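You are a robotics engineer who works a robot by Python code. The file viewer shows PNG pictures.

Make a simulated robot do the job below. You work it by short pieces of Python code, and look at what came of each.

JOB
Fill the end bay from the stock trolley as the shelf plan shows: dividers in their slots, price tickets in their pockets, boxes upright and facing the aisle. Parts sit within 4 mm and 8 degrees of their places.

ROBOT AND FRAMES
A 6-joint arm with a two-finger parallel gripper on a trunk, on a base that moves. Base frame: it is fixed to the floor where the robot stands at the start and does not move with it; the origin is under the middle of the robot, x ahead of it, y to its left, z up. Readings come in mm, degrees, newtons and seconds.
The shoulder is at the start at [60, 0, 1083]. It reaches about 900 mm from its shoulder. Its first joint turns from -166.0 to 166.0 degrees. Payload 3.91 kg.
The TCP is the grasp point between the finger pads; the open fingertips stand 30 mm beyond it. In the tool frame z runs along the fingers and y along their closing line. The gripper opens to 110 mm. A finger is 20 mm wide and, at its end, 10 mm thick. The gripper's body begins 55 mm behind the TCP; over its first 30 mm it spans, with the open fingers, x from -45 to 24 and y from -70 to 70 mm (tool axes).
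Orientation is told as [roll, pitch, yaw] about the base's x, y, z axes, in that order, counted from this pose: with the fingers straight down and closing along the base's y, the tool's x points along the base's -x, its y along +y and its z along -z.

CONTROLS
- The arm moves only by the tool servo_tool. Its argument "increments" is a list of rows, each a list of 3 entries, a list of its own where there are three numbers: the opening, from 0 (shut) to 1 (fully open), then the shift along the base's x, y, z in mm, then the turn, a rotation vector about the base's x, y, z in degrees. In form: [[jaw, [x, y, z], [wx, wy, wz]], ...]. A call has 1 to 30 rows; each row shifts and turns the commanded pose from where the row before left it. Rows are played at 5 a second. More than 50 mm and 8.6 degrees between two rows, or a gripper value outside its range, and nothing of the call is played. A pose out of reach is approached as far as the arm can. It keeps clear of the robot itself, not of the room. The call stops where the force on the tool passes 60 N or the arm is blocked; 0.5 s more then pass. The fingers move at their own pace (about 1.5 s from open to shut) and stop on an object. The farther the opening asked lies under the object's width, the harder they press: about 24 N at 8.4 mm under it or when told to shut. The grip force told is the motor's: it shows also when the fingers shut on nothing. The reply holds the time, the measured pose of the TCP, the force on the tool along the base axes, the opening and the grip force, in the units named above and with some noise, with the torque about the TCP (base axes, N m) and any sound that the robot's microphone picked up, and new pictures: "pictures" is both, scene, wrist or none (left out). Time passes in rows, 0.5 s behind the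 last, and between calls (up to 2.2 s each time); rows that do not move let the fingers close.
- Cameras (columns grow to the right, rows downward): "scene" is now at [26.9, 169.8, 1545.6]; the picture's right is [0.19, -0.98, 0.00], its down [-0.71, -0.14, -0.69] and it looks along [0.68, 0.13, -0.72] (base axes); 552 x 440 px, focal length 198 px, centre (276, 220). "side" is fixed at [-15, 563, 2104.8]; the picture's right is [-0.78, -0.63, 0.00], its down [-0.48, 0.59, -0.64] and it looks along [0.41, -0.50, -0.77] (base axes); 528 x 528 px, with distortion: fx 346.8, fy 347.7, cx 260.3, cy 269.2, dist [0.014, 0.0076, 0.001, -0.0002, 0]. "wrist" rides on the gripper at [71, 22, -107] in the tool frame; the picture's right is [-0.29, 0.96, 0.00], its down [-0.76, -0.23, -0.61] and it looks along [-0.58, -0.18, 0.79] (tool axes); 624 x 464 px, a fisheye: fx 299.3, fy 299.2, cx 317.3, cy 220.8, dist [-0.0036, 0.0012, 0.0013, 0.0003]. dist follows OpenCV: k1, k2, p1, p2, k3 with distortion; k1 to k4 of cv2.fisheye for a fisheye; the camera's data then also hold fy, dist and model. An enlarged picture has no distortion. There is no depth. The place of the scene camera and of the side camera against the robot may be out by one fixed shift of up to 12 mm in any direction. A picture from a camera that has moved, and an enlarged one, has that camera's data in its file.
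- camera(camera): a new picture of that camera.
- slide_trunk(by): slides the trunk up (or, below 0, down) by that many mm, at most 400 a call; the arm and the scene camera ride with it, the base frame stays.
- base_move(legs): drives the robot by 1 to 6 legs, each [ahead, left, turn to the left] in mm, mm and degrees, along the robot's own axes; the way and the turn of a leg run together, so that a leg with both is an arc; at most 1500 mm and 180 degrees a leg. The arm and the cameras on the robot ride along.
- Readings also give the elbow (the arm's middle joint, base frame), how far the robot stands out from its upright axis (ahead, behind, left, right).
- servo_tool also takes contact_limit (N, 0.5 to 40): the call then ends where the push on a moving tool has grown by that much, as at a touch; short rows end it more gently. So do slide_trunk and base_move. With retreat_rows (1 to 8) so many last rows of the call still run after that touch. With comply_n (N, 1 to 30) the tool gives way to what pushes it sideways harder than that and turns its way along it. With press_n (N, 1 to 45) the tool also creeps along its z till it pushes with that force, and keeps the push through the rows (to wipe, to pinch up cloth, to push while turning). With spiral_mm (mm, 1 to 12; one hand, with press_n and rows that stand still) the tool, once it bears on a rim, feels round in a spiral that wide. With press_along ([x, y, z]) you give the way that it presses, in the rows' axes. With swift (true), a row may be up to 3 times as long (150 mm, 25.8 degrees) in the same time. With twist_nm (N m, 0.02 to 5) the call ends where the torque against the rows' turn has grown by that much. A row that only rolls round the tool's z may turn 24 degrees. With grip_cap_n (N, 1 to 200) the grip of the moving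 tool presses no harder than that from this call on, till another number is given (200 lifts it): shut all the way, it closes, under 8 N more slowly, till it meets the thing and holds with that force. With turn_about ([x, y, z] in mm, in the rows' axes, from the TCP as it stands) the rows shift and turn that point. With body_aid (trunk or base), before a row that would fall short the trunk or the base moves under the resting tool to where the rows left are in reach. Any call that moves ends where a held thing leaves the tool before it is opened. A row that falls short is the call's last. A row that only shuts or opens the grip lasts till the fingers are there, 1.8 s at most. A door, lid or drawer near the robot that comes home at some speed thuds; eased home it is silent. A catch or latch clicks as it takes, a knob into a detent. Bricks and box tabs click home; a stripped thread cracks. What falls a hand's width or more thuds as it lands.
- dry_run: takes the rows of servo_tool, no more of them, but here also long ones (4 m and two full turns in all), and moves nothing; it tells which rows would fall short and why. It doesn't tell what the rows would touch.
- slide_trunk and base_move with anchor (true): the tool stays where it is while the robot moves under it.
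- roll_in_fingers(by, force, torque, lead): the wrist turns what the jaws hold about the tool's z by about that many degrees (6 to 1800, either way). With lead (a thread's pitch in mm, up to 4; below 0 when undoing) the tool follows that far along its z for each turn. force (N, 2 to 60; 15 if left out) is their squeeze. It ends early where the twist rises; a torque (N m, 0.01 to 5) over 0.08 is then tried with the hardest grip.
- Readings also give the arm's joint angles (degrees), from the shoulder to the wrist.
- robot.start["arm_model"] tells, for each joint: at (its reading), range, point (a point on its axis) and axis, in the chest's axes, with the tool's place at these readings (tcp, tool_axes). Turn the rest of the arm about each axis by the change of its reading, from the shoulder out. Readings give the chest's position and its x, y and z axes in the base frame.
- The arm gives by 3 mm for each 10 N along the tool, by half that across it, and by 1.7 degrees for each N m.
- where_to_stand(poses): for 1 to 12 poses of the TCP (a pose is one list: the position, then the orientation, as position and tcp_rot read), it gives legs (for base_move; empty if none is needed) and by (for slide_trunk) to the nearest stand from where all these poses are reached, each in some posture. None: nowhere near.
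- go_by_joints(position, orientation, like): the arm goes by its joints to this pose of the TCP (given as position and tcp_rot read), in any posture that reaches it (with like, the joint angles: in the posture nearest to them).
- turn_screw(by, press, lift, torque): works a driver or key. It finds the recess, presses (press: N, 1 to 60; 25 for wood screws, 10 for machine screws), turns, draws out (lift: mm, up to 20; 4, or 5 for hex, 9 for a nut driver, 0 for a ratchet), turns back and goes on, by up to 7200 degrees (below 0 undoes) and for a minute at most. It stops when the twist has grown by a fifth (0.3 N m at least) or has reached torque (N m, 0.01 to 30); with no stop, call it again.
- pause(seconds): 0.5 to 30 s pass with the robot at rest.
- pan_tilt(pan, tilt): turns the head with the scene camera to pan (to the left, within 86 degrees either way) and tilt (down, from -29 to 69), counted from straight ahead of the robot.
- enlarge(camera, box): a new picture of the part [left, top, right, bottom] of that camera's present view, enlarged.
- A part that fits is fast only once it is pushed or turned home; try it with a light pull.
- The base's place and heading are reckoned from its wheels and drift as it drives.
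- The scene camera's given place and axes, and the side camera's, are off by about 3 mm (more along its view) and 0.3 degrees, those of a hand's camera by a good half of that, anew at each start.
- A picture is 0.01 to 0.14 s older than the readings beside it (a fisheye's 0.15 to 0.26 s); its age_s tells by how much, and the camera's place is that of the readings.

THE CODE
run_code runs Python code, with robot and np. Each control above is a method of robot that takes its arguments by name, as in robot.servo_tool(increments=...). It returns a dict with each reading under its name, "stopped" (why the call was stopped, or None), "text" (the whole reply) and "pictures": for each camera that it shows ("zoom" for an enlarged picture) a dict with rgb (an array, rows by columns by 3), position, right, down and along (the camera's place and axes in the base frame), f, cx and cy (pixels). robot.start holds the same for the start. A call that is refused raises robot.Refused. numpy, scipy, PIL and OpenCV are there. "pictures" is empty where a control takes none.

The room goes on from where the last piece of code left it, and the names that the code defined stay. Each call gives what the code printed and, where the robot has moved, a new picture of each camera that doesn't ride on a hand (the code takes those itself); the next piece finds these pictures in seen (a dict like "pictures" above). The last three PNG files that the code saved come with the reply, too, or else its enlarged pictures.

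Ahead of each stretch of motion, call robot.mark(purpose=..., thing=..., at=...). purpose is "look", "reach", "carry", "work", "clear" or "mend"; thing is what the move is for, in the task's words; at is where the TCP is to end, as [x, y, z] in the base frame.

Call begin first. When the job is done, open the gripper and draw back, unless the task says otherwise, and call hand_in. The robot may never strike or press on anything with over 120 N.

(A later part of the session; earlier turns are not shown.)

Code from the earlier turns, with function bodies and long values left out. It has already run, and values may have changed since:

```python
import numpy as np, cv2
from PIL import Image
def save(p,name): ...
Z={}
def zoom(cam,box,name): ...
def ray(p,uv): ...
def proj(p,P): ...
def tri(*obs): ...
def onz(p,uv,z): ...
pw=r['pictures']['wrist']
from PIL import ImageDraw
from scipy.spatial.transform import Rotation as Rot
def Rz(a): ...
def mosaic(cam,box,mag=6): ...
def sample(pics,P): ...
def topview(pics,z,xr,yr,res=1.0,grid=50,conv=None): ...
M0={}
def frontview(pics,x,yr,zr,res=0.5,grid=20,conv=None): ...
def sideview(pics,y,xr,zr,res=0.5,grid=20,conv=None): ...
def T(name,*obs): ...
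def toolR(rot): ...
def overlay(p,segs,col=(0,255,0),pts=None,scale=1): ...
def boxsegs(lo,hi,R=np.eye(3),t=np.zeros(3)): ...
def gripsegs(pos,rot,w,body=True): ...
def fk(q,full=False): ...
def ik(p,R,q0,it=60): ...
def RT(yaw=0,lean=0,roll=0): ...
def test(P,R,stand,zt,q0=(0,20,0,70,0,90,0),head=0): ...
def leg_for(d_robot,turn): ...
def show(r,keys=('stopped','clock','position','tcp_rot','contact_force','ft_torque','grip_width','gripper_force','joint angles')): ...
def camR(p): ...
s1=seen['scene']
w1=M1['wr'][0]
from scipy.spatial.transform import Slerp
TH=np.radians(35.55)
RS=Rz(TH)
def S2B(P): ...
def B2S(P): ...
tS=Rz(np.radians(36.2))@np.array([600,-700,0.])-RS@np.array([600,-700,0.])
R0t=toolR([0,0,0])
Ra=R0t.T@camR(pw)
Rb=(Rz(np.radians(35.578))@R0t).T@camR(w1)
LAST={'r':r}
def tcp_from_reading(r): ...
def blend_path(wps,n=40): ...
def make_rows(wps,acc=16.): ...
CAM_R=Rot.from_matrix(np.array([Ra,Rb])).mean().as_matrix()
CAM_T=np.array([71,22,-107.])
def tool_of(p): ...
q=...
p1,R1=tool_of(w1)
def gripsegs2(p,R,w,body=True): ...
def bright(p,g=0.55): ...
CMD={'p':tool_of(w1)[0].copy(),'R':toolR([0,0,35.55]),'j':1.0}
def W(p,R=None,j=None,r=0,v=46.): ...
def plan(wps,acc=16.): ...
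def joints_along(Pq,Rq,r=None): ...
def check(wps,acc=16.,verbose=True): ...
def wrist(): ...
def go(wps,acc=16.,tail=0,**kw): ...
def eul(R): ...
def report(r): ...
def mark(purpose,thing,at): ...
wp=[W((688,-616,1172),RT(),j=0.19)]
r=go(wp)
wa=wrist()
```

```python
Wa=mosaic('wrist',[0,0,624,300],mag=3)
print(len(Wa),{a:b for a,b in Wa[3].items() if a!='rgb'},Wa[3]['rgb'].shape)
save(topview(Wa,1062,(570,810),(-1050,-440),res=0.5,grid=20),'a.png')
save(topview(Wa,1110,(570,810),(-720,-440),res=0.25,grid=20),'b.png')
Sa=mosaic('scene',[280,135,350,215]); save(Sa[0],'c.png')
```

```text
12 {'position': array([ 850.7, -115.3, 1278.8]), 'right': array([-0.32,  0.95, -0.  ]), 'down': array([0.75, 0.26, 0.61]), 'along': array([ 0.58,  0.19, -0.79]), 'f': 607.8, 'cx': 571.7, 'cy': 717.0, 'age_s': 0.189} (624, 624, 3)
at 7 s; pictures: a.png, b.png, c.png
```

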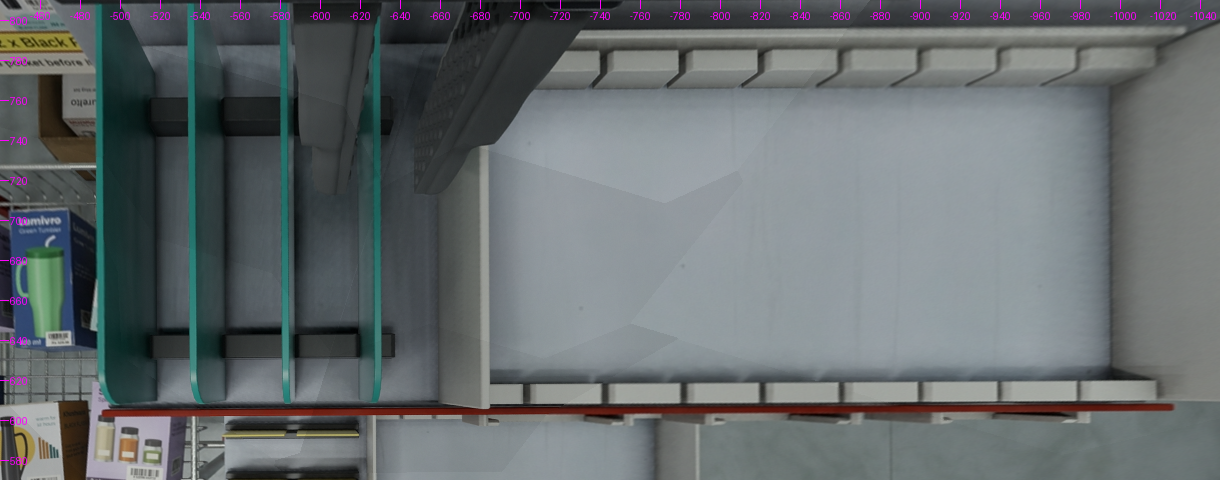

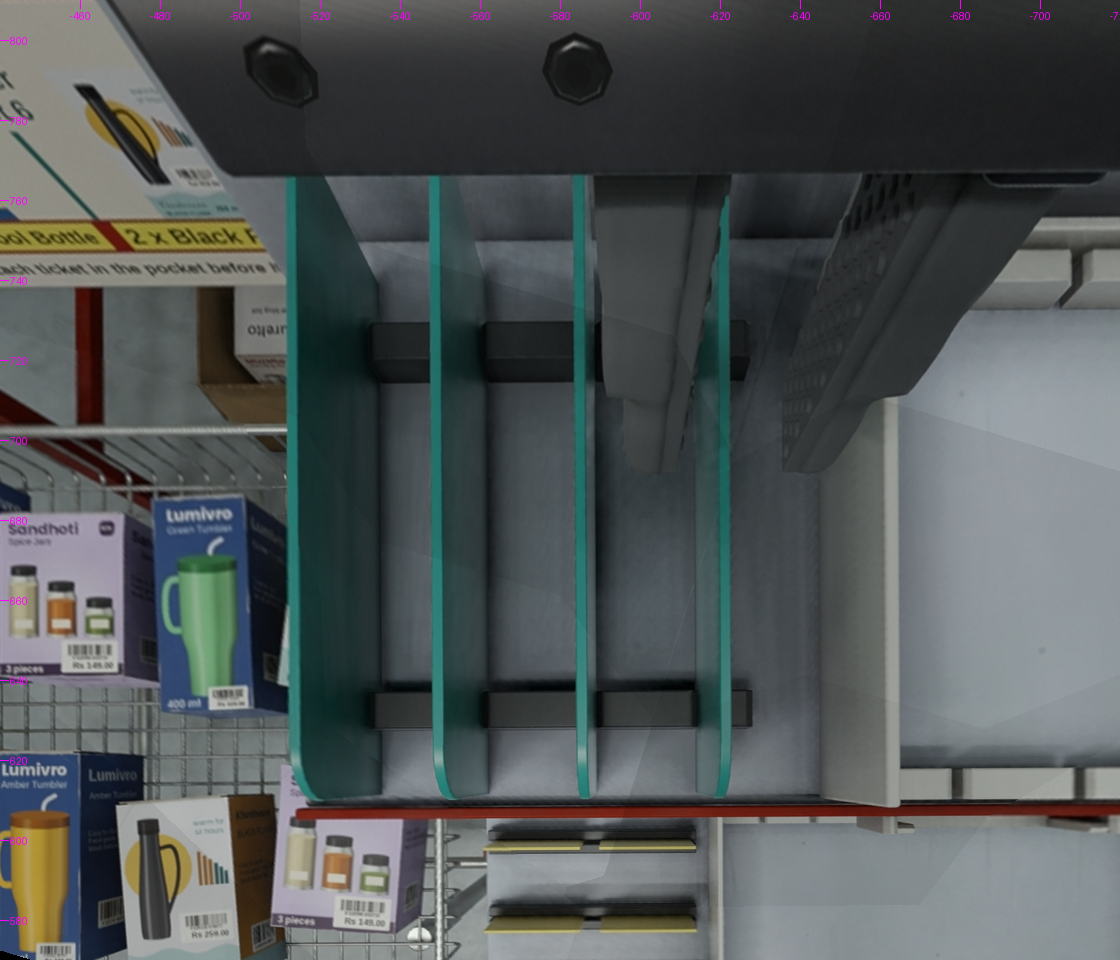

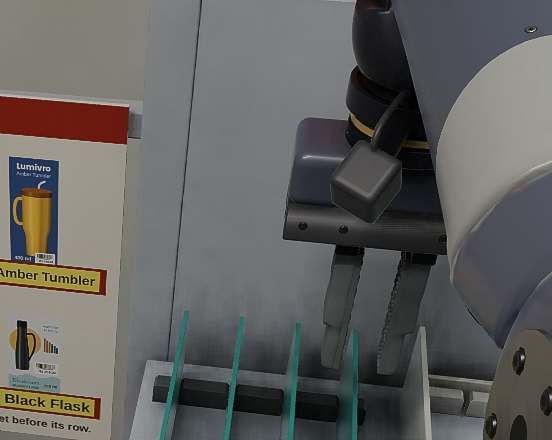

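```python
for i in range(3):
    r=robot.pause(seconds=0.5); LAST['r']=r; report(r)
print(B2S(Sa[0]['position']), B2S(s1['position']))
save(np.vstack([sideview(Wa,-514.5,(590,800),(1030,1130),res=0.2,grid=10),sideview(M0['sd_bay'],-497,(590,800),(1030,1130),res=0.2,grid=10)]),'a.png')
save(np.vstack([topview(Wa,1062,(590,630),(-920,-740),res=0.15,grid=10),topview(Wa,1062,(760,800),(-920,-740),res=0.15,grid=10)]),'b.png')
```

```text
t 7.6 cmd [ 688. -616. 1172.] cam-based [ 689.44 -618.38 1171.09] [-0.15 -0.02  0.1 ] read [ 688.07 -616.66 1169.7 ] F(S) [-0.29 -0.41 -0.1 ] T [ 0.01  0.01 -0.01] grip 20.4 0.0 chest z 1083.1 {'mean force': [0.02, 0.07, 0.03]}
t 8.1 cmd [ 688. -616. 1172.] cam-based [ 689.45 -618.38 1171.09] [-0.15 -0.03  0.1 ] read [ 688.01 -616.74 1169.7 ] F(S) [-0.58  0.05 -0.8 ] T [ 0.02 -0.    0.  ] grip 20.4 0.0 chest z 1083.1 {'mean force': [-0.3, -0.19, -0.35]}
t 8.6 cmd [ 688. -616. 1172.] cam-based [ 689.46 -618.38 1171.1 ] [-0.15 -0.03  0.1 ] read [ 688.01 -616.74 1169.7 ] F(S) [-0.5  -0.01 -0.5 ] T [-0.03  0.03  0.  ] grip 20.4 0.0 chest z 1083.1 {'mean force': [0.01, 0.24, 0.07]}
[  77.61 -537.84 1545.5 ] [  75.93 -538.48 1545.6 ]
at 9 s; pictures: scene, side, a.png, b.png
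```

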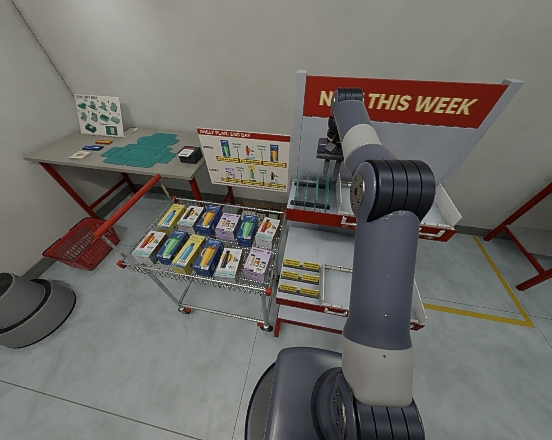

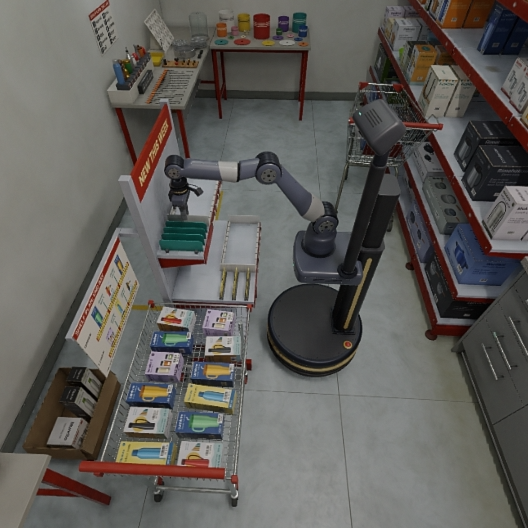

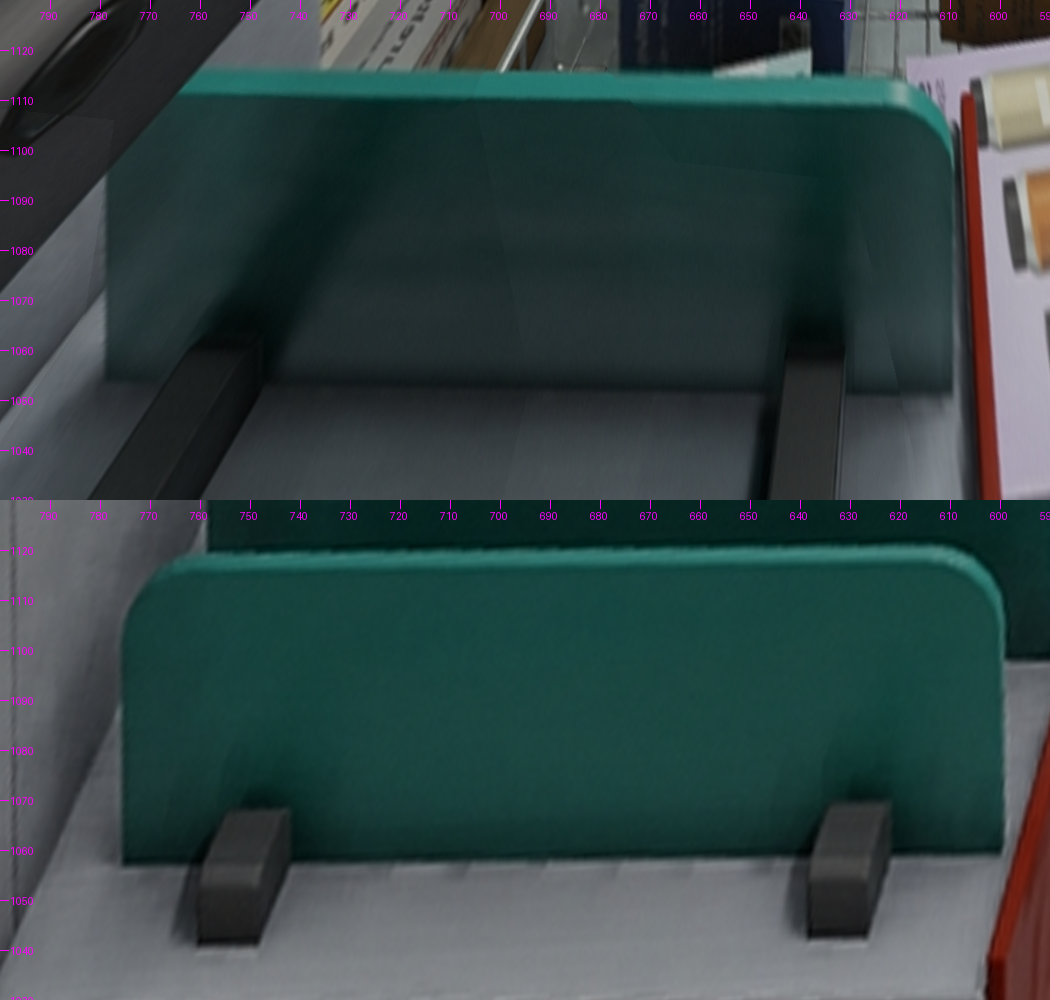

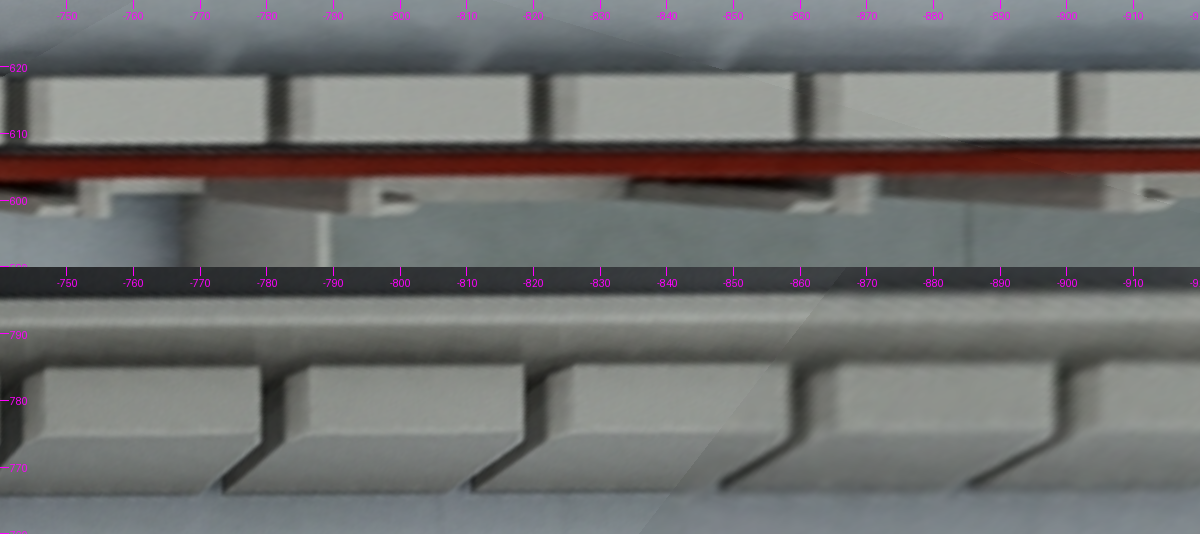

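```python
Wb=mosaic('wrist',[0,0,624,300],mag=3)
def shift(a,b):
    ga=cv2.cvtColor(a,cv2.COLOR_RGB2GRAY).astype(np.float32); gb=cv2.cvtColor(b,cv2.COLOR_RGB2GRAY).astype(np.float32)
    w=cv2.createHanningWindow(ga.shape[::-1],cv2.CV_32F); return cv2.phaseCorrelate(ga,gb,w)
print(B2S(Wa[0]['position']),B2S(Wb[0]['position']))
for (z,xr,yr) in [(1062,(590,650),(-800,-700)),(1062,(590,650),(-1000,-900)),(1062,(750,800),(-850,-750)),(1110,(590,680),(-620,-520))]:
    print(np.array(shift(topview(Wa,z,xr,yr,res=0.2,grid=0),topview(Wb,z,xr,yr,res=0.2,grid=0))[0])*0.2)
print([np.round(shift(Wa[i]['rgb'],Wb[i]['rgb'])[0],2) for i in (0,3,6)],Wa[3]['f'])
```

```text
[ 617.2  -595.27 1278.8 ] [ 618.36 -596.22 1278.  ]
[ 0.15 -0.91]
[ 1.38 -1.04]
[ 0.77 -0.75]
[ 1.09 -1.01]
[array([-1.15, -0.69]), array([-1.11, -0.33]), array([-0. , -0.1])] 607.8
at 9 s; pictures: 114_zoom.png, 115_zoom.png, 116_zoom.png
```

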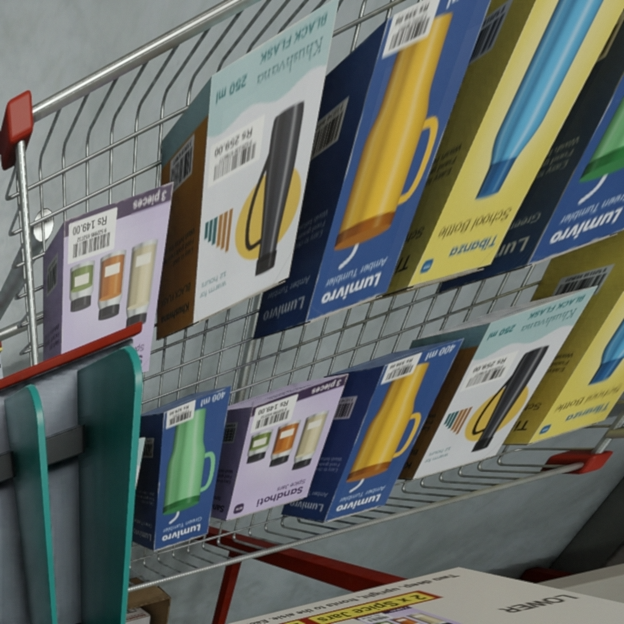

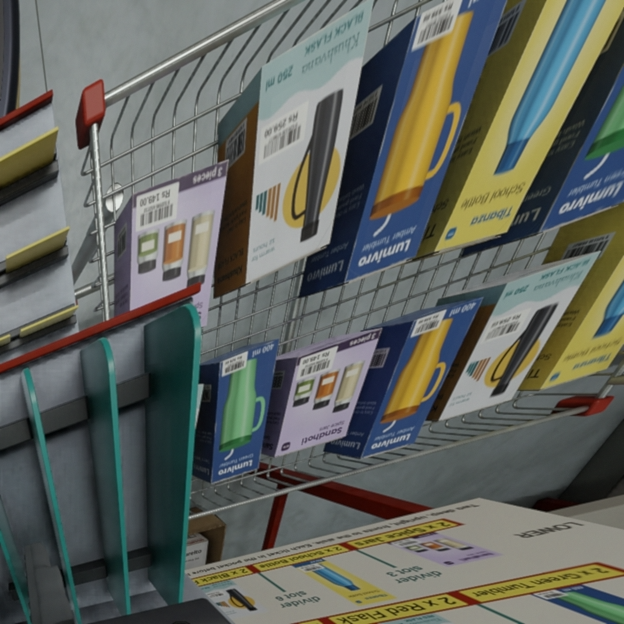

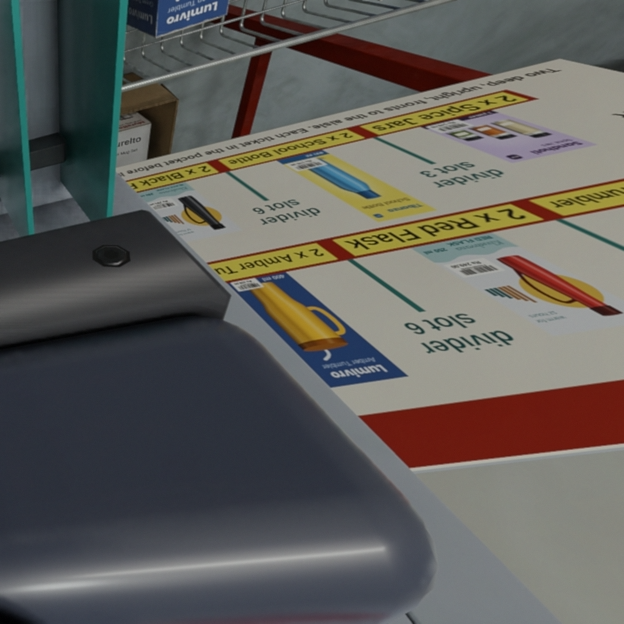

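```python
def setframe(deg,pivot=(600,-700,0)):
    global TH,RS,tS
    b=S2B(pivot); TH=np.radians(deg); RS=Rz(TH); tS=b-RS@np.array(pivot,float)
setframe(35.8)
def gridlines(im,xr,yr,res,step=10,lines_x=(),lines_y=(),col=(255,255,0)):
    im=Image.fromarray(im); d=ImageDraw.Draw(im)
    for x in lines_x:
        v=(xr[1]-x)/res
        for u in range(0,im.width,12): d.line([(u,v),(u+3,v)],fill=col)
    for y in lines_y:
        u=(yr[1]-y)/res
        for v in range(0,im.height,12): d.line([(u,v),(u,v+3)],fill=col)
    return np.array(im)
def profile_y(pics,z,x0,x1,yr,res=0.1):
    im=topview(pics,z,(x0,x1),yr,res=res,grid=0).astype(float); return np.arange(yr[1],yr[0],-res)[:im.shape[1]],im.mean(0)
def edges1d(c,v,thr=3,sig=3):
    from scipy.ndimage import gaussian_filter1d as gf
    from scipy.signal import find_peaks
    g=gf(v,sig,order=1)/abs(c[1]-c[0]); pk,_=find_peaks(np.abs(g),height=thr,prominence=thr*.6)
    out=[]
    for k in pk:
        a,b,cc=np.abs(g[k-1:k+2]); d=.5*(a-cc)/(a-2*b+cc); out.append((round(float(c[k]+d*(c[1]-c[0])),2),int(round(g[k]))))
    return out
for x in (635,680,730,755):
    c,v=profile_y(Wb,1106,x-4,x+4,(-630,-500)); print(x,edges1d(c,v[:,1]-v[:,0]*.5,thr=14))
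for x in (613.5,781):
    c,v=profile_y(Wb,1060,x-2,x+2,(-1000,-690)); print(x,edges1d(c,v.mean(1),thr=9))
print(B2S(tool_of(wrist())[0]),B2S(Wb[0]['position']))
save(np.vstack([topview(Wb,1060,(590,630),(-920,-740),res=0.15,grid=10),topview(Wb,1060,(760,800),(-920,-740),res=0.15,grid=10)]),'b.png')
save(topview(Wb,1106,(590,780),(-680,-490),res=0.2,grid=10),'a.png')
```

```text
635 [(-501.43, -22), (-502.86, -19), (-511.35, 56), (-514.28, -51), (-548.07, 75), (-550.87, -61), (-584.83, 68), (-587.61, -56), (-616.35, 21), (-621.68, 43), (-624.42, -70)]
680 [(-501.19, -27), (-511.29, 55), (-514.04, -57), (-548.06, 49), (-550.71, -59), (-584.86, 45), (-587.4, -48), (-589.88, -34), (-621.68, 34), (-624.27, -50)]
730 [(-511.09, 22), (-513.99, -50), (-547.87, 75), (-550.64, -59), (-584.56, 65), (-587.37, -42), (-589.89, -21), (-591.65, 38), (-621.52, 30), (-624.34, -58)]
755 [(-511.28, 26), (-513.86, -52), (-547.87, 60), (-550.52, -53), (-584.62, 50), (-587.19, -32), (-621.91, 55), (-624.26, -47)]
613.5 [(-703.31, -96), (-704.6, 10), (-706.96, 61), (-709.9, 16), (-742.94, -72), (-746.58, 53), (-749.82, 16), (-782.79, -72), (-786.21, 49), (-789.89, 14), (-822.66, -68), (-825.9, 48), (-830.0, 14), (-862.77, -59), (-865.78, 38), (-870.07, 12), (-902.86, -72), (-905.59, 40), (-910.03, 9), (-943.08, -69), (-945.23, 37), (-950.25, 9), (-983.29, -60), (-985.3, 36)]
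781 [(-719.77, 26), (-742.69, -86), (-746.34, 45), (-749.53, 23), (-782.38, -92), (-785.99, 41), (-789.63, 18), (-822.21, -87), (-825.7, 39), (-829.82, 19), (-862.54, -50), (-865.25, 28), (-869.77, 17), (-902.63, -46), (-905.08, 26), (-910.04, 13), (-942.82, -44), (-945.18, 23), (-949.59, 10), (-982.92, -37), (-985.45, 21)]
[ 689.81 -618.78 1171.1 ] [ 618.81 -596.3  1278.  ]
at 9 s; pictures: b.png, a.png
```

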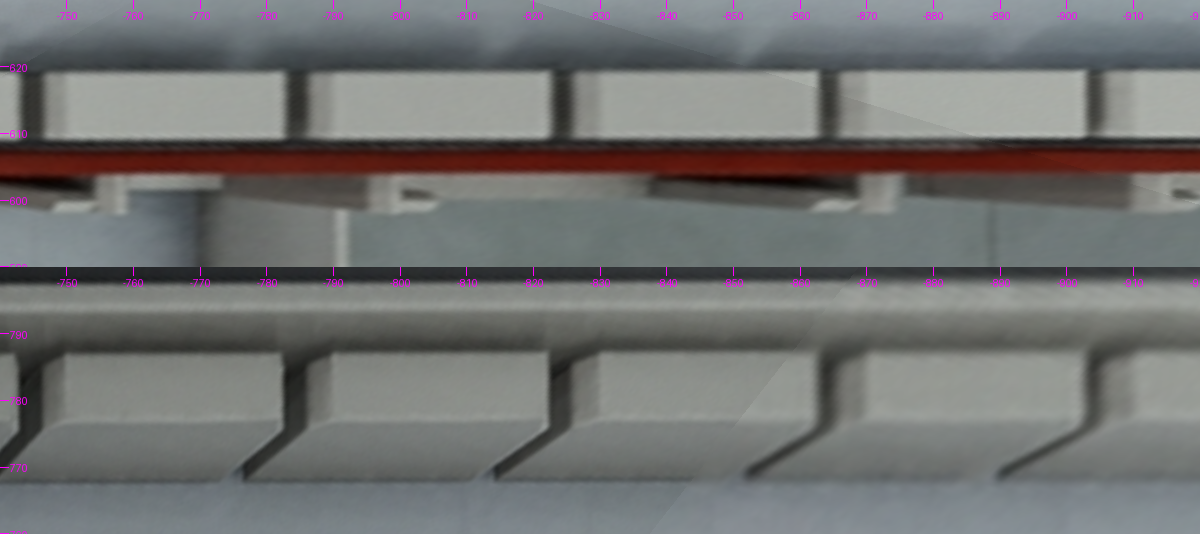

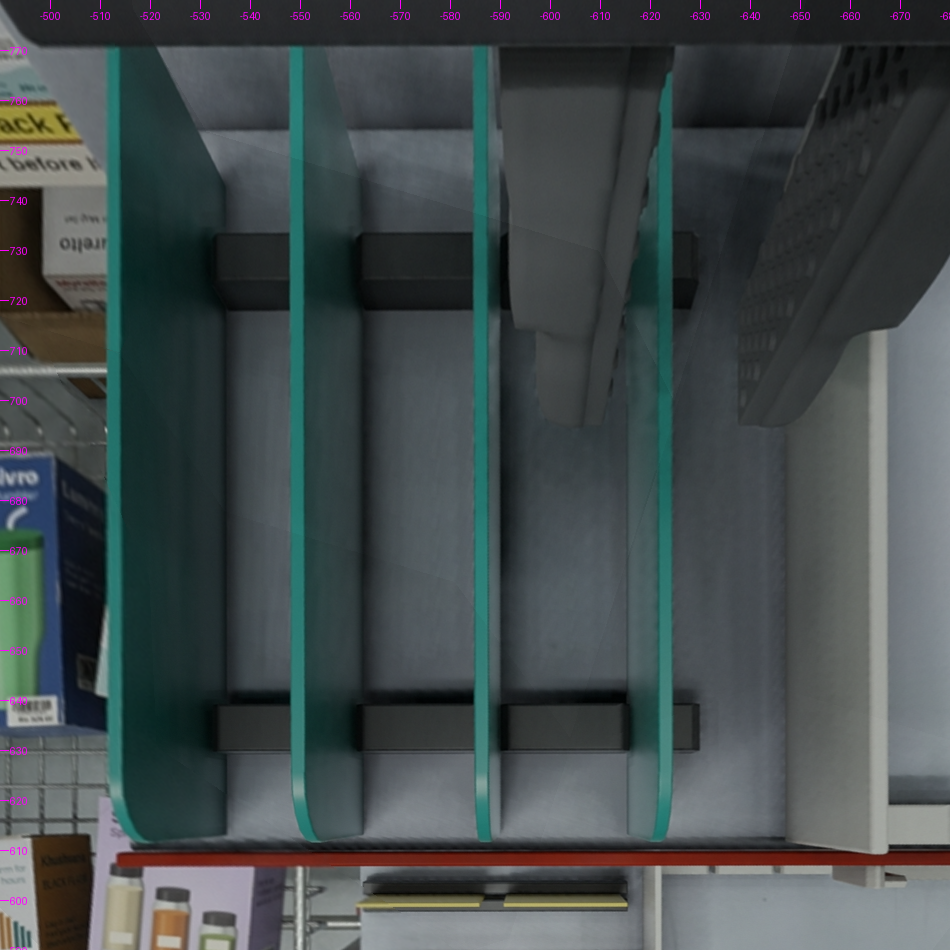

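```python
setframe(35.85)
def sync():
    "make the commanded pose equal to the pose measured by the hand camera's data"
    p,R=tool_of(wrist()); CMD['p'],CMD['R']=p,R; return B2S(p),eul(R)
print(sync())
mark('reach','divider',(698,-623,1101))
r=go([W((698,-623.1,1145),RT(),r=12,v=25),W((698,-623.1,1101),RT(),v=20)],acc=12)
r=robot.servo_tool(increments=[[0,[0,0,0],[0,0,0]]]); CMD['j']=0; LAST['r']=r; report(r)
Wc=mosaic('wrist',[230,0,420,260],mag=3)
save(topview(Wc,1106,(590,780),(-690,-540),res=0.2,grid=10),'a.png')
save(wrist(),'w.png')
```

```text
(array([ 689.88, -618.85, 1171.1 ]), array([-0.15, -0.03, -0.2 ]))
t 10.8 cmd [ 698.  -623.1 1101. ] cam-based [ 696.13 -622.19 1103.77] [-0.12 -0.1  -0.33] read [ 696.44 -621.5  1104.2 ] F(S) [-0.45  0.57  0.1 ] T [0.   0.06 0.  ] grip 20.4 0.0 chest z 1083.1 {}
t 11.3 cmd [ 698.  -623.1 1101. ] cam-based [ 696.21 -622.3  1103.29] [-0.17 -0.02 -0.32] read [ 696.52 -621.56 1103.8 ] F(S) [ 0.26  0.18 -0.2 ] T [-0.03 -0.01  0.01] grip 2.6 23.9 chest z 1083.1 {'mean force': [0.51, 0.04, 0.15]}
at 11 s; pictures: scene, side, a.png, w.png
```

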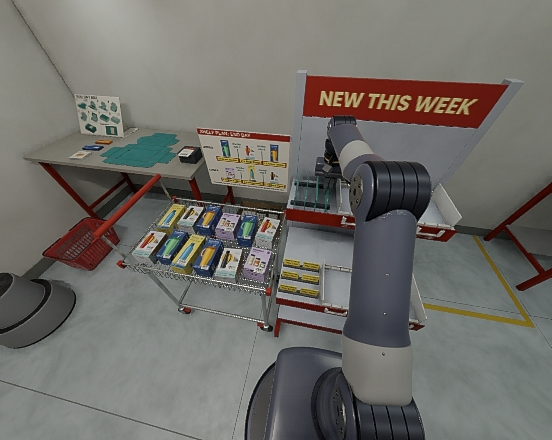

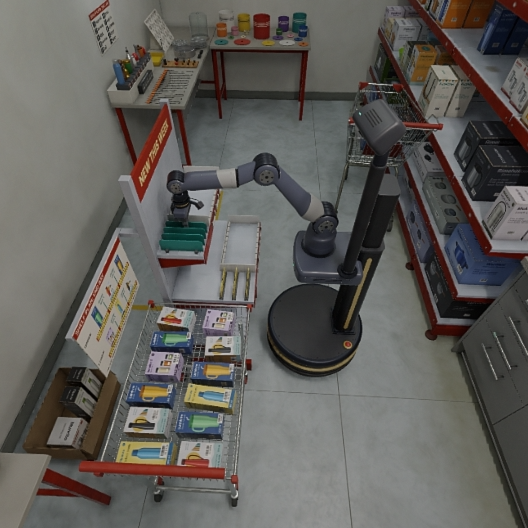

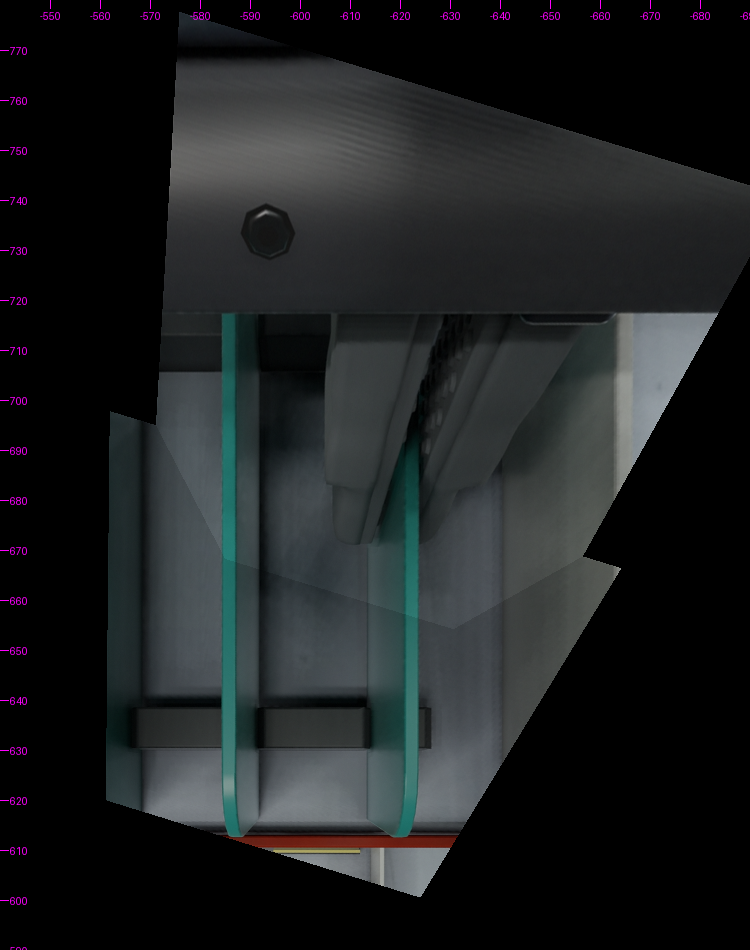

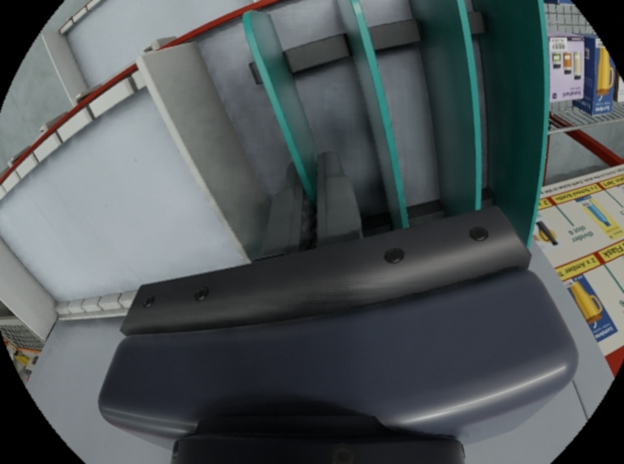

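```python
CMD['p']=S2B((696.1,-622.6,1102.3)); CMD['R']=RS@RT(-0.15)
G={'dx':2.1,'dz':55.3}
wp=[W((696.1,-622.6,1178),RT(-0.1),r=18,v=30),W((696,-906.4,1178),RT(),r=45),W((696,-906.4,1133),RT(),v=25)]
check(wp)
mark('carry','divider to upper slot 6',(696,-906.4,1103))
r=go(wp,tail=2)
Wd=mosaic('wrist',[150,0,470,270],mag=3)
save(topview(Wd,1060,(590,800),(-1000,-810),res=0.2,grid=10),'a.png')
save(wrist(),'w.png')
```

```text
13 rows; q end [ 19.  55.   0.  25.   0.  99. -19.   0.] min [ -8.  48.   0.  18.   0.  89. -19.   0.] max [ 19.  56.   0.  42.   0. 106.   8.   0.] max step [4. 3. 0. 5. 0. 5. 4.]
every row is in reach
t 14.5 cmd [ 696.  -906.4 1133. ] cam-based [ 698.65 -906.78 1133.04] [0.09 0.18 0.23] read [ 698.18 -906.64 1133.1 ] F(S) [-0.33  0.73 -0.6 ] T [0.03 0.02 0.  ] grip 2.3 23.3 chest z 1082.8 {'mean force': [0.04, 0.08, -0.62]}
at 15 s; pictures: scene, side, a.png, w.png
```

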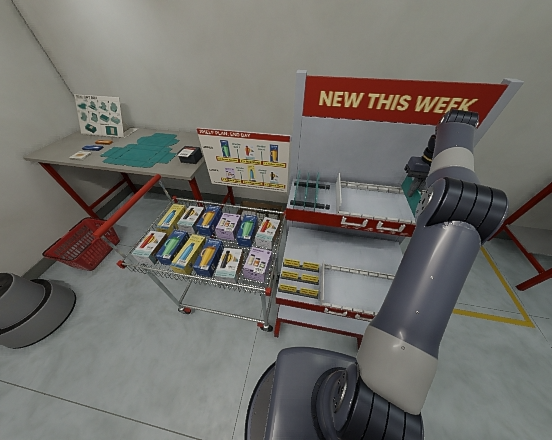

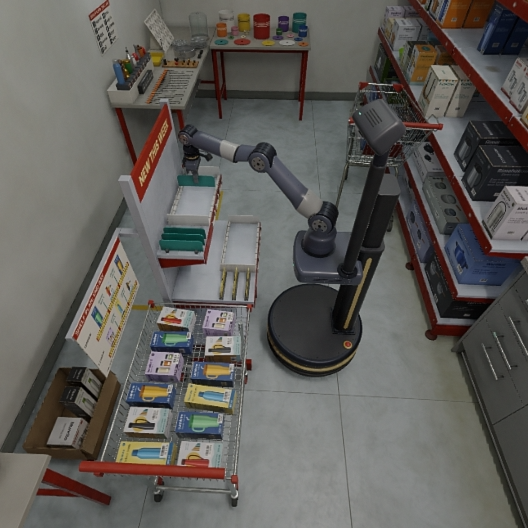

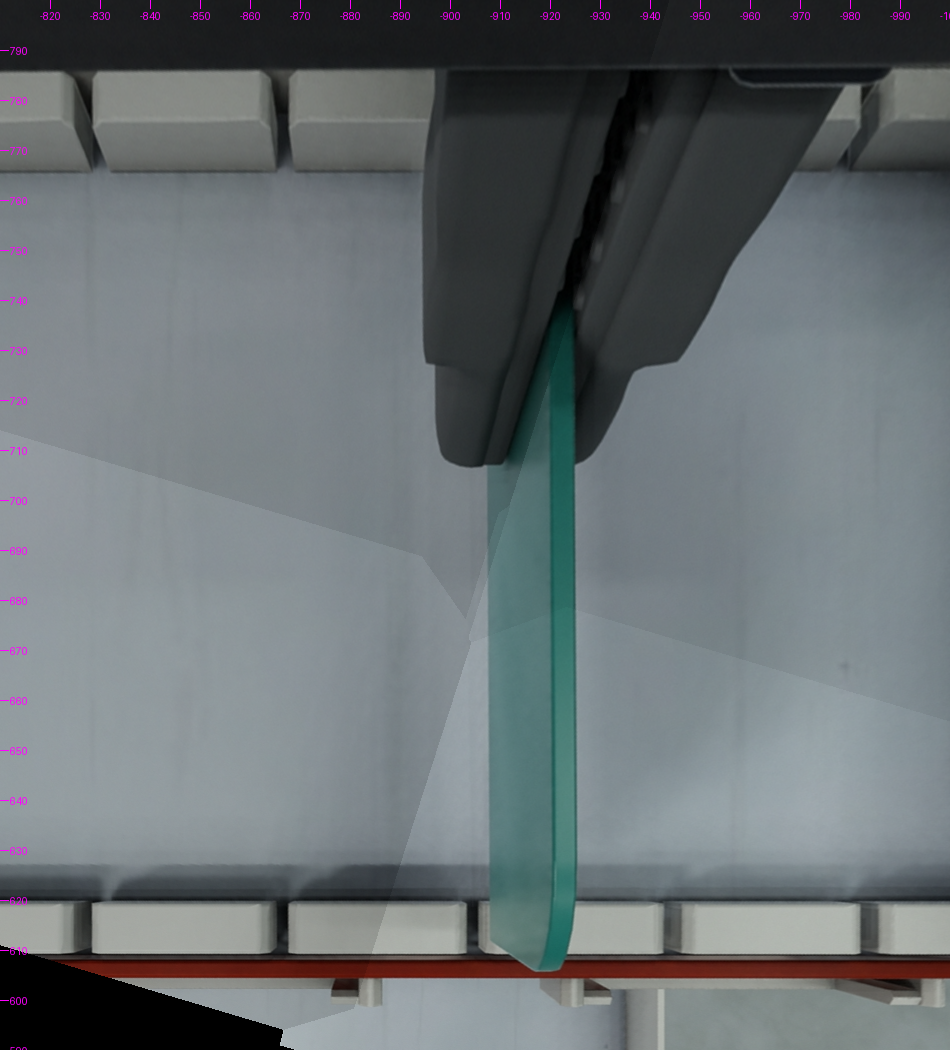

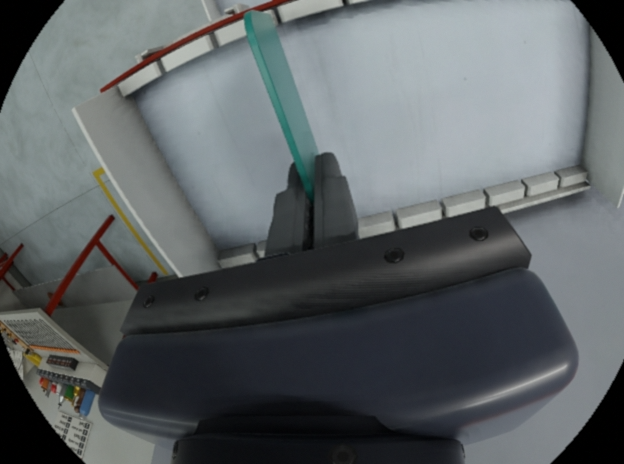

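```python
def profile_x(pics,z,y0,y1,xr,res=0.1):
    im=topview(pics,z,xr,(y0,y1),res=res,grid=0).astype(float); return np.arange(xr[1],xr[0],-res)[:im.shape[0]],im.mean(1)
for x in (614.5,781):
    c,v=profile_y(Wd,1060,x-2,x+2,(-1000,-810)); print(x,edges1d(c,v.mean(1),thr=9))
c,v=profile_x(Wd,1060,-893,-875,(595,790)); print('X',edges1d(c,v.mean(1),thr=9))
for x in (625,650,690):
    c,v=profile_y(Wd,1077.7,x-3,x+3,(-925,-895)); print('bottom',x,edges1d(c,v[:,1]-v[:,0],thr=5))
    c,v=profile_y(Wd,1135.7,x-3,x+3,(-925,-895)); print('top',x,edges1d(c,v.mean(1),thr=9))
print(B2S(Wd[0]['position']))
save(np.hstack([topview(Wd,1060,(595,635),(-930,-890),res=0.07,grid=5),topview(Wd,1077.7,(595,635),(-930,-890),res=0.07,grid=5)]),'a.png')
sd=mosaic('side',[178,160,232,205]); save(sd[0],'b.png')
```

```text
614.5 [(-822.48, -21), (-824.6, -63), (-828.32, 128), (-862.07, -23), (-863.72, -39), (-865.24, -57), (-867.58, 134), (-885.84, 15), (-901.8, -23), (-903.22, -107), (-905.59, 99), (-907.98, -18), (-919.52, -33), (-924.43, 95), (-942.56, -75), (-944.16, 17), (-946.31, 63), (-948.86, 19), (-981.95, -98), (-984.08, 11), (-985.67, 71), (-988.68, 15)]
781 [(-822.55, -17), (-824.64, -46), (-828.37, 109), (-861.88, -25), (-864.52, -54), (-867.72, 85), (-896.74, -50), (-898.96, -20), (-935.14, -16), (-940.42, 12), (-977.42, 38), (-982.06, -93), (-983.98, 14), (-985.88, 28), (-988.76, 16)]
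X [(786.2, 72), (776.52, 12), (775.59, -21), (766.27, -21), (765.44, 31), (627.14, -37), (622.4, -18), (620.83, -25), (619.81, 89), (609.38, -135), (608.13, -79), (607.28, 22), (604.49, 80), (602.11, 22), (600.72, 29)]
bottom 625 [(-905.61, 27), (-916.79, 22), (-921.23, -49)]
top 625 [(-895.69, -23), (-897.06, 24), (-898.39, -12), (-905.29, -16), (-905.93, 17), (-908.51, 30), (-918.53, -13), (-920.75, 12)]
bottom 650 [(-905.5, 20), (-916.78, 25), (-917.79, -7), (-921.21, -40)]
top 650 [(-898.19, -51), (-905.36, -35), (-906.07, 20), (-908.42, 70)]
bottom 690 [(-905.24, 16), (-916.62, 31), (-920.87, -52)]
top 690 [(-901.12, -11), (-908.69, 24), (-923.86, 25)]
[ 627.91 -885.23 1240.3 ]
at 15 s; pictures: a.png, b.png
```

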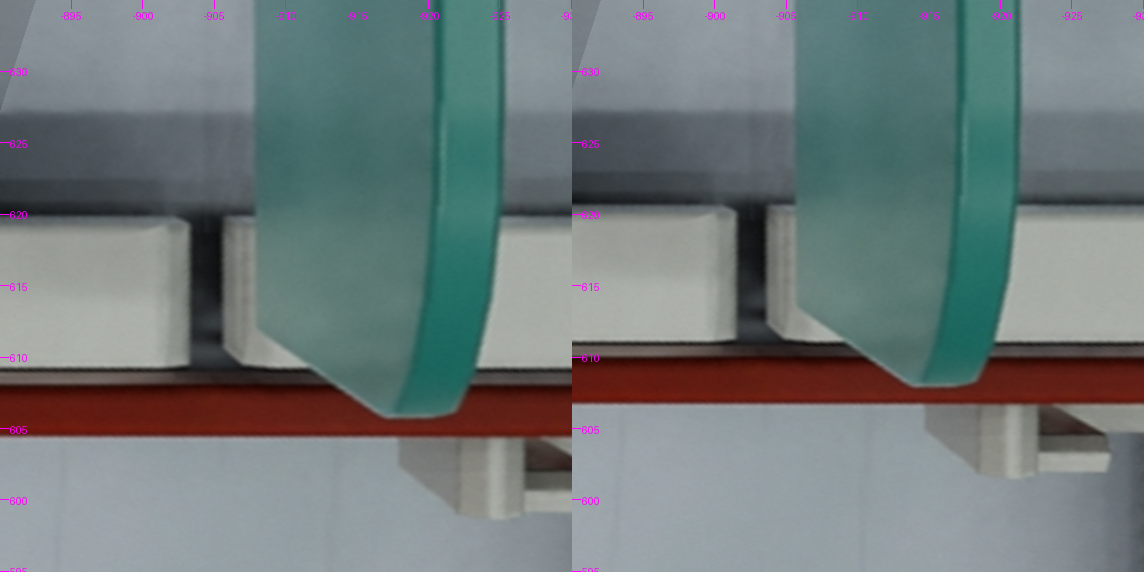

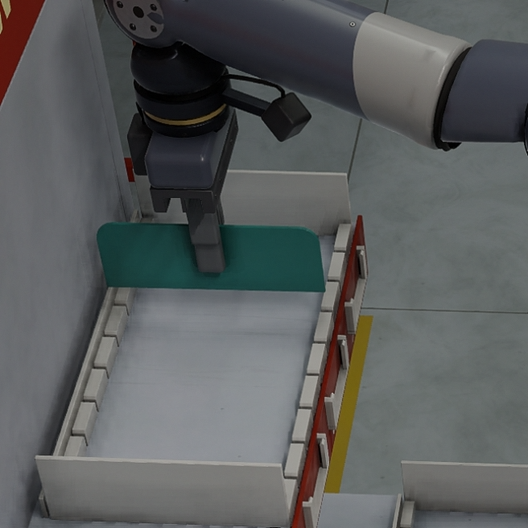

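```python
def rel(d,yaw=0,**k):
    "waypoint relative to the commanded pose (shelf axes)"
    return W(B2S(CMD['p'])+np.array(d,float),Rz(np.radians(yaw))@RS.T@CMD['R'],**k)
r=go([rel((-2.3,1.25,-8),-0.25,r=4,v=6),rel((-2.3,1.25,-31.5),-0.25,v=5)],acc=5,contact_limit=7)
print(r['text'])
We=mosaic('wrist',[200,0,400,200],mag=3)
save(topview(We,1060,(590,700),(-960,-850),res=0.15,grid=10),'a.png')
sd=mosaic('side',[178,160,232,205]); save(sd[0],'b.png')
```

```text
t 16.4 cmd [ 693.7  -905.15 1101.5 ] cam-based [ 695.02 -904.85 1103.54] [ 0.13  0.01 -0.28] read [ 695.21 -905.11 1102.5 ] F(S) [-1.78  1.29  4.2 ] T [ 0.06 -0.05  0.02] grip 2.3 23.7 chest z 1082.9 {}
clock: 16.4
position: [1094.9, -321.0, 1102.5]
tcp_rot: [-0.1, 0.1, 35.6]
contact_force: [-2.2, 0.0, 4.2]
ft_torque: [0.08, -0.01, 0.02]
grip_width: 2.3
gripper_force: 23.7
joint angles: [18.5, 54.8, 0.0, 31.6, 0.0, 93.7, -18.6]
elbow: [770.8, -421.0, 1317.0]
joints allow a turn about the tool's z of: [190.0, -150.0]
trunk travel left (down, up): [-523.0, 67.0]
robot x, y, heading: [453.2, -539.0, 35.7]
stands out: [695.0, 296.0, 296.0, 296.0]
chest position: [455.4, -536.9, 1082.9]
chest axes: [[0.8134, 0.5817, -0.0009], [-0.5817, 0.8134, 0.0], [0.0007, 0.0005, 1.0]]
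head pan, tilt: [10.9, 46.4]
at 16 s; pictures: scene, side, a.png, b.png
```

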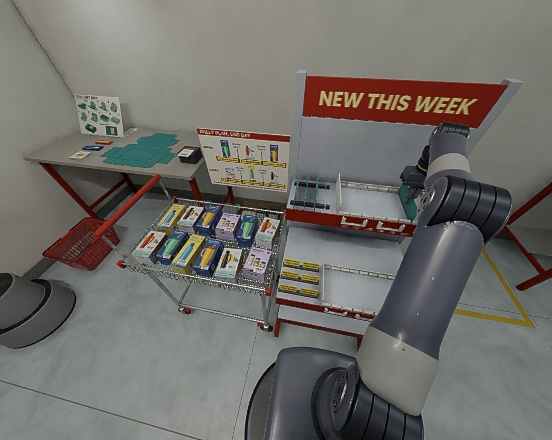

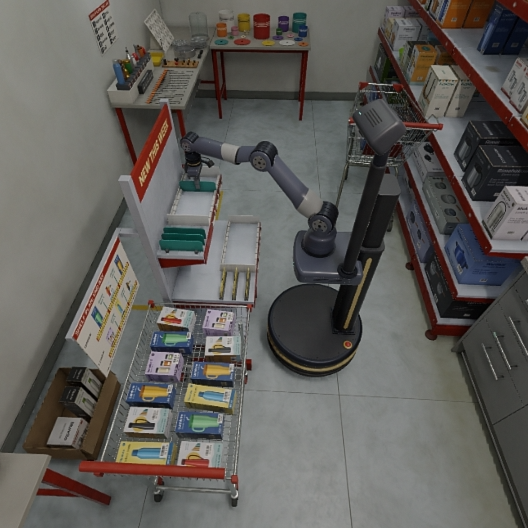

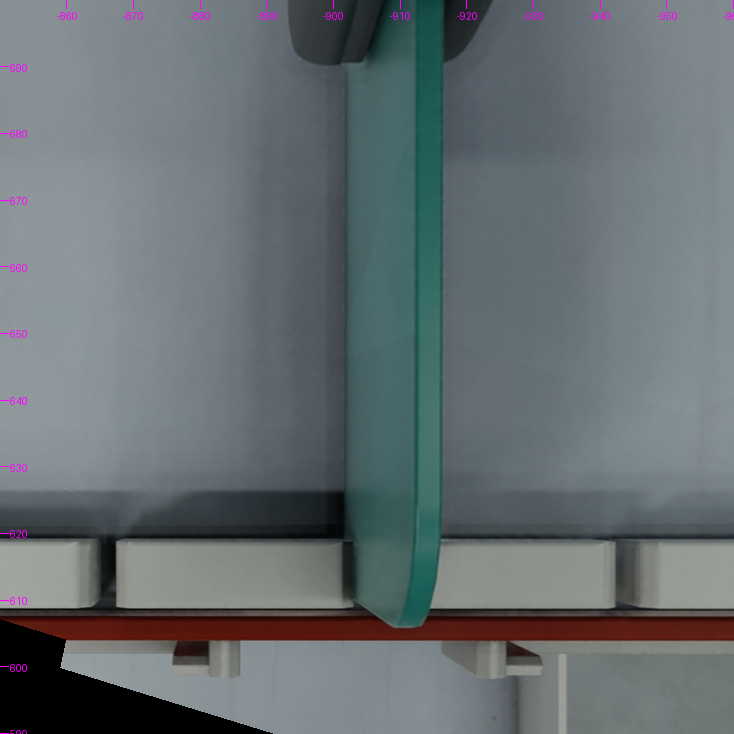

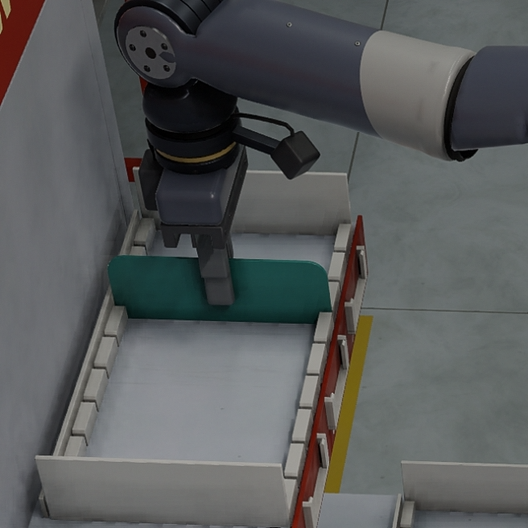

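```python
mark('work','press divider home',(695,-905,1102))
r=go([rel((0,0,-2.5),v=2)],acc=2,contact_limit=10); print(r['text'])
```

```text
t 17.2 cmd [ 693.7  -905.15 1099.  ] cam-based [ 695.12 -904.91 1103.55] [ 0.13 -0.   -0.28] read [ 695.21 -905.11 1102.4 ] F(S) [-0.02  0.14  8.8 ] T [ 0.02  0.06 -0.03] grip 2.3 24.3 chest z 1082.3 {}
clock: 17.2
position: [1094.9, -321.0, 1102.4]
tcp_rot: [-0.1, 0.1, 35.6]
contact_force: [-0.1, 0.1, 8.8]
ft_torque: [-0.02, 0.06, -0.03]
grip_width: 2.3
gripper_force: 24.3
joint angles: [18.5, 54.8, 0.0, 31.5, 0.0, 93.7, -18.6]
elbow: [769.7, -419.4, 1316.3]
joints allow a turn about the tool's z of: [190.0, -150.0]
trunk travel left (down, up): [-523.0, 67.0]
robot x, y, heading: [453.2, -538.9, 35.7]
stands out: [695.0, 296.0, 296.0, 296.0]
chest position: [453.8, -536.9, 1082.3]
chest axes: [[0.8134, 0.5817, -0.0007], [-0.5817, 0.8134, -0.0001], [0.0005, 0.0005, 1.0]]
head pan, tilt: [10.9, 46.4]
at 17 s; pictures: scene, side
```

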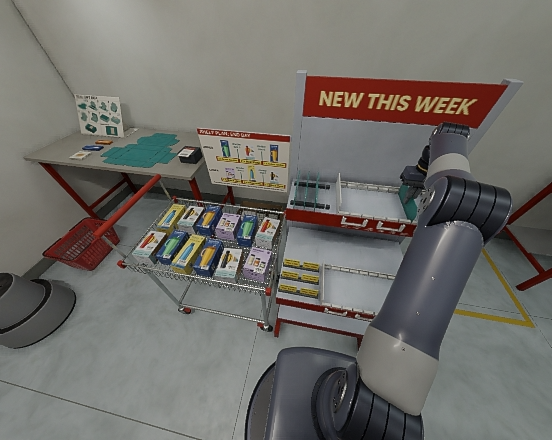

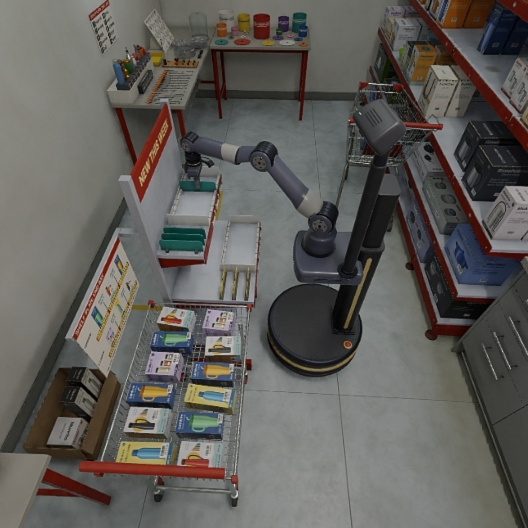

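```python
def grip(j,d=(0,0,0),**kw):
    dd=RS@np.array(d,float); r=robot.servo_tool(increments=[[j,[float(x) for x in dd],[0,0,0]]],**kw); CMD['j']=j; CMD['p']=CMD['p']+dd; LAST['r']=r; report(r); return r
def rows_pre(j,n,d=(0,0,0)):
    dd=RS@np.array(d,float); CMD['j']=j; CMD['p']=CMD['p']+dd
    return [[j,[float(x) for x in dd/n],[0,0,0]]]*n
def go(wps,acc=16.,tail=0,pre=None,post=None,**kw):
    "pre=(jaw,n,shift): rows before the path; post=(jaw,n): rows after it"
    r0=rows_pre(*pre) if pre else []
    rows,Pq,Rq,full=plan(wps,acc); jl=full[-1]['j']
    rows=r0+rows+[[jl,[0,0,0],[0,0,0]]]*tail
    if post: rows=rows+[[post[0],[0,0,0],[0,0,0]]]*post[1]; jl=post[0]
    for k in range(0,len(rows),30):
        r=robot.servo_tool(increments=rows[k:k+30],**kw); LAST['r']=r
        if r['stopped']: break
    CMD['j']=jl
    if r['stopped'] or 'short' in r['text']:
        print('!!',r['text']); CMD['p'],CMD['R']=tool_of(wrist())
    else: CMD['p'],CMD['R']=full[-1]['p'].copy(),full[-1]['R'].copy()
    for k in r:
        if k not in KNOWN: print('extra:',k,r[k])
    report(r); return r
KNOWN=set(r.keys())|{'mean force'}
mark('clear','divider',(694,-905,1153))
r=grip(0.19,(0,0,3))
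mark('reach','second divider',(697,-586.2,1102))
wp=[W((694,-905.2,1156),RT(-0.1),r=16,v=30),W((697,-586.2,1156),RT(),r=18),W((697,-586.2,1102),RT(),v=20)]
check(wp)
r=go(wp,post=(0,3))
Wc=mosaic('wrist',[230,0,420,200],mag=3)
save(topview(Wc,1106,(590,720),(-650,-500),res=0.2,grid=10),'a.png')
```

```text
t 17.9 cmd [ 693.7  -905.15 1102.  ] cam-based [ 694.68 -905.73 1101.23] [-0.    0.14 -0.25] read [ 694.43 -905.16 1101.9 ] F(S) [-0.22  0.04 -0.4 ] T [-0.03  0.03  0.01] grip 21.3 0.0 chest z 1082.1 {}
14 rows; q end [-12.  51.   0.  39.  -0.  90.  11.   0.] min [-12.  48.   0.  23.  -0.  90. -19.   0.] max [ 19.  55.   0.  39.   0. 103.  11.   0.] max step [4. 3. 0. 5. 0. 4. 4.]
every row is in reach
t 22.0 cmd [ 697.  -586.2 1102. ] cam-based [ 696.5  -584.21 1102.28] [0.02 0.09 0.16] read [ 697.09 -584.59 1101.4 ] F(S) [ 0.74 -0.17 -0.4 ] T [0.06 0.01 0.01] grip 2.3 24.1 chest z 1081.9 {'mean force': [-0.35, 0.32, -0.05]}
at 22 s; pictures: scene, side, a.png
```

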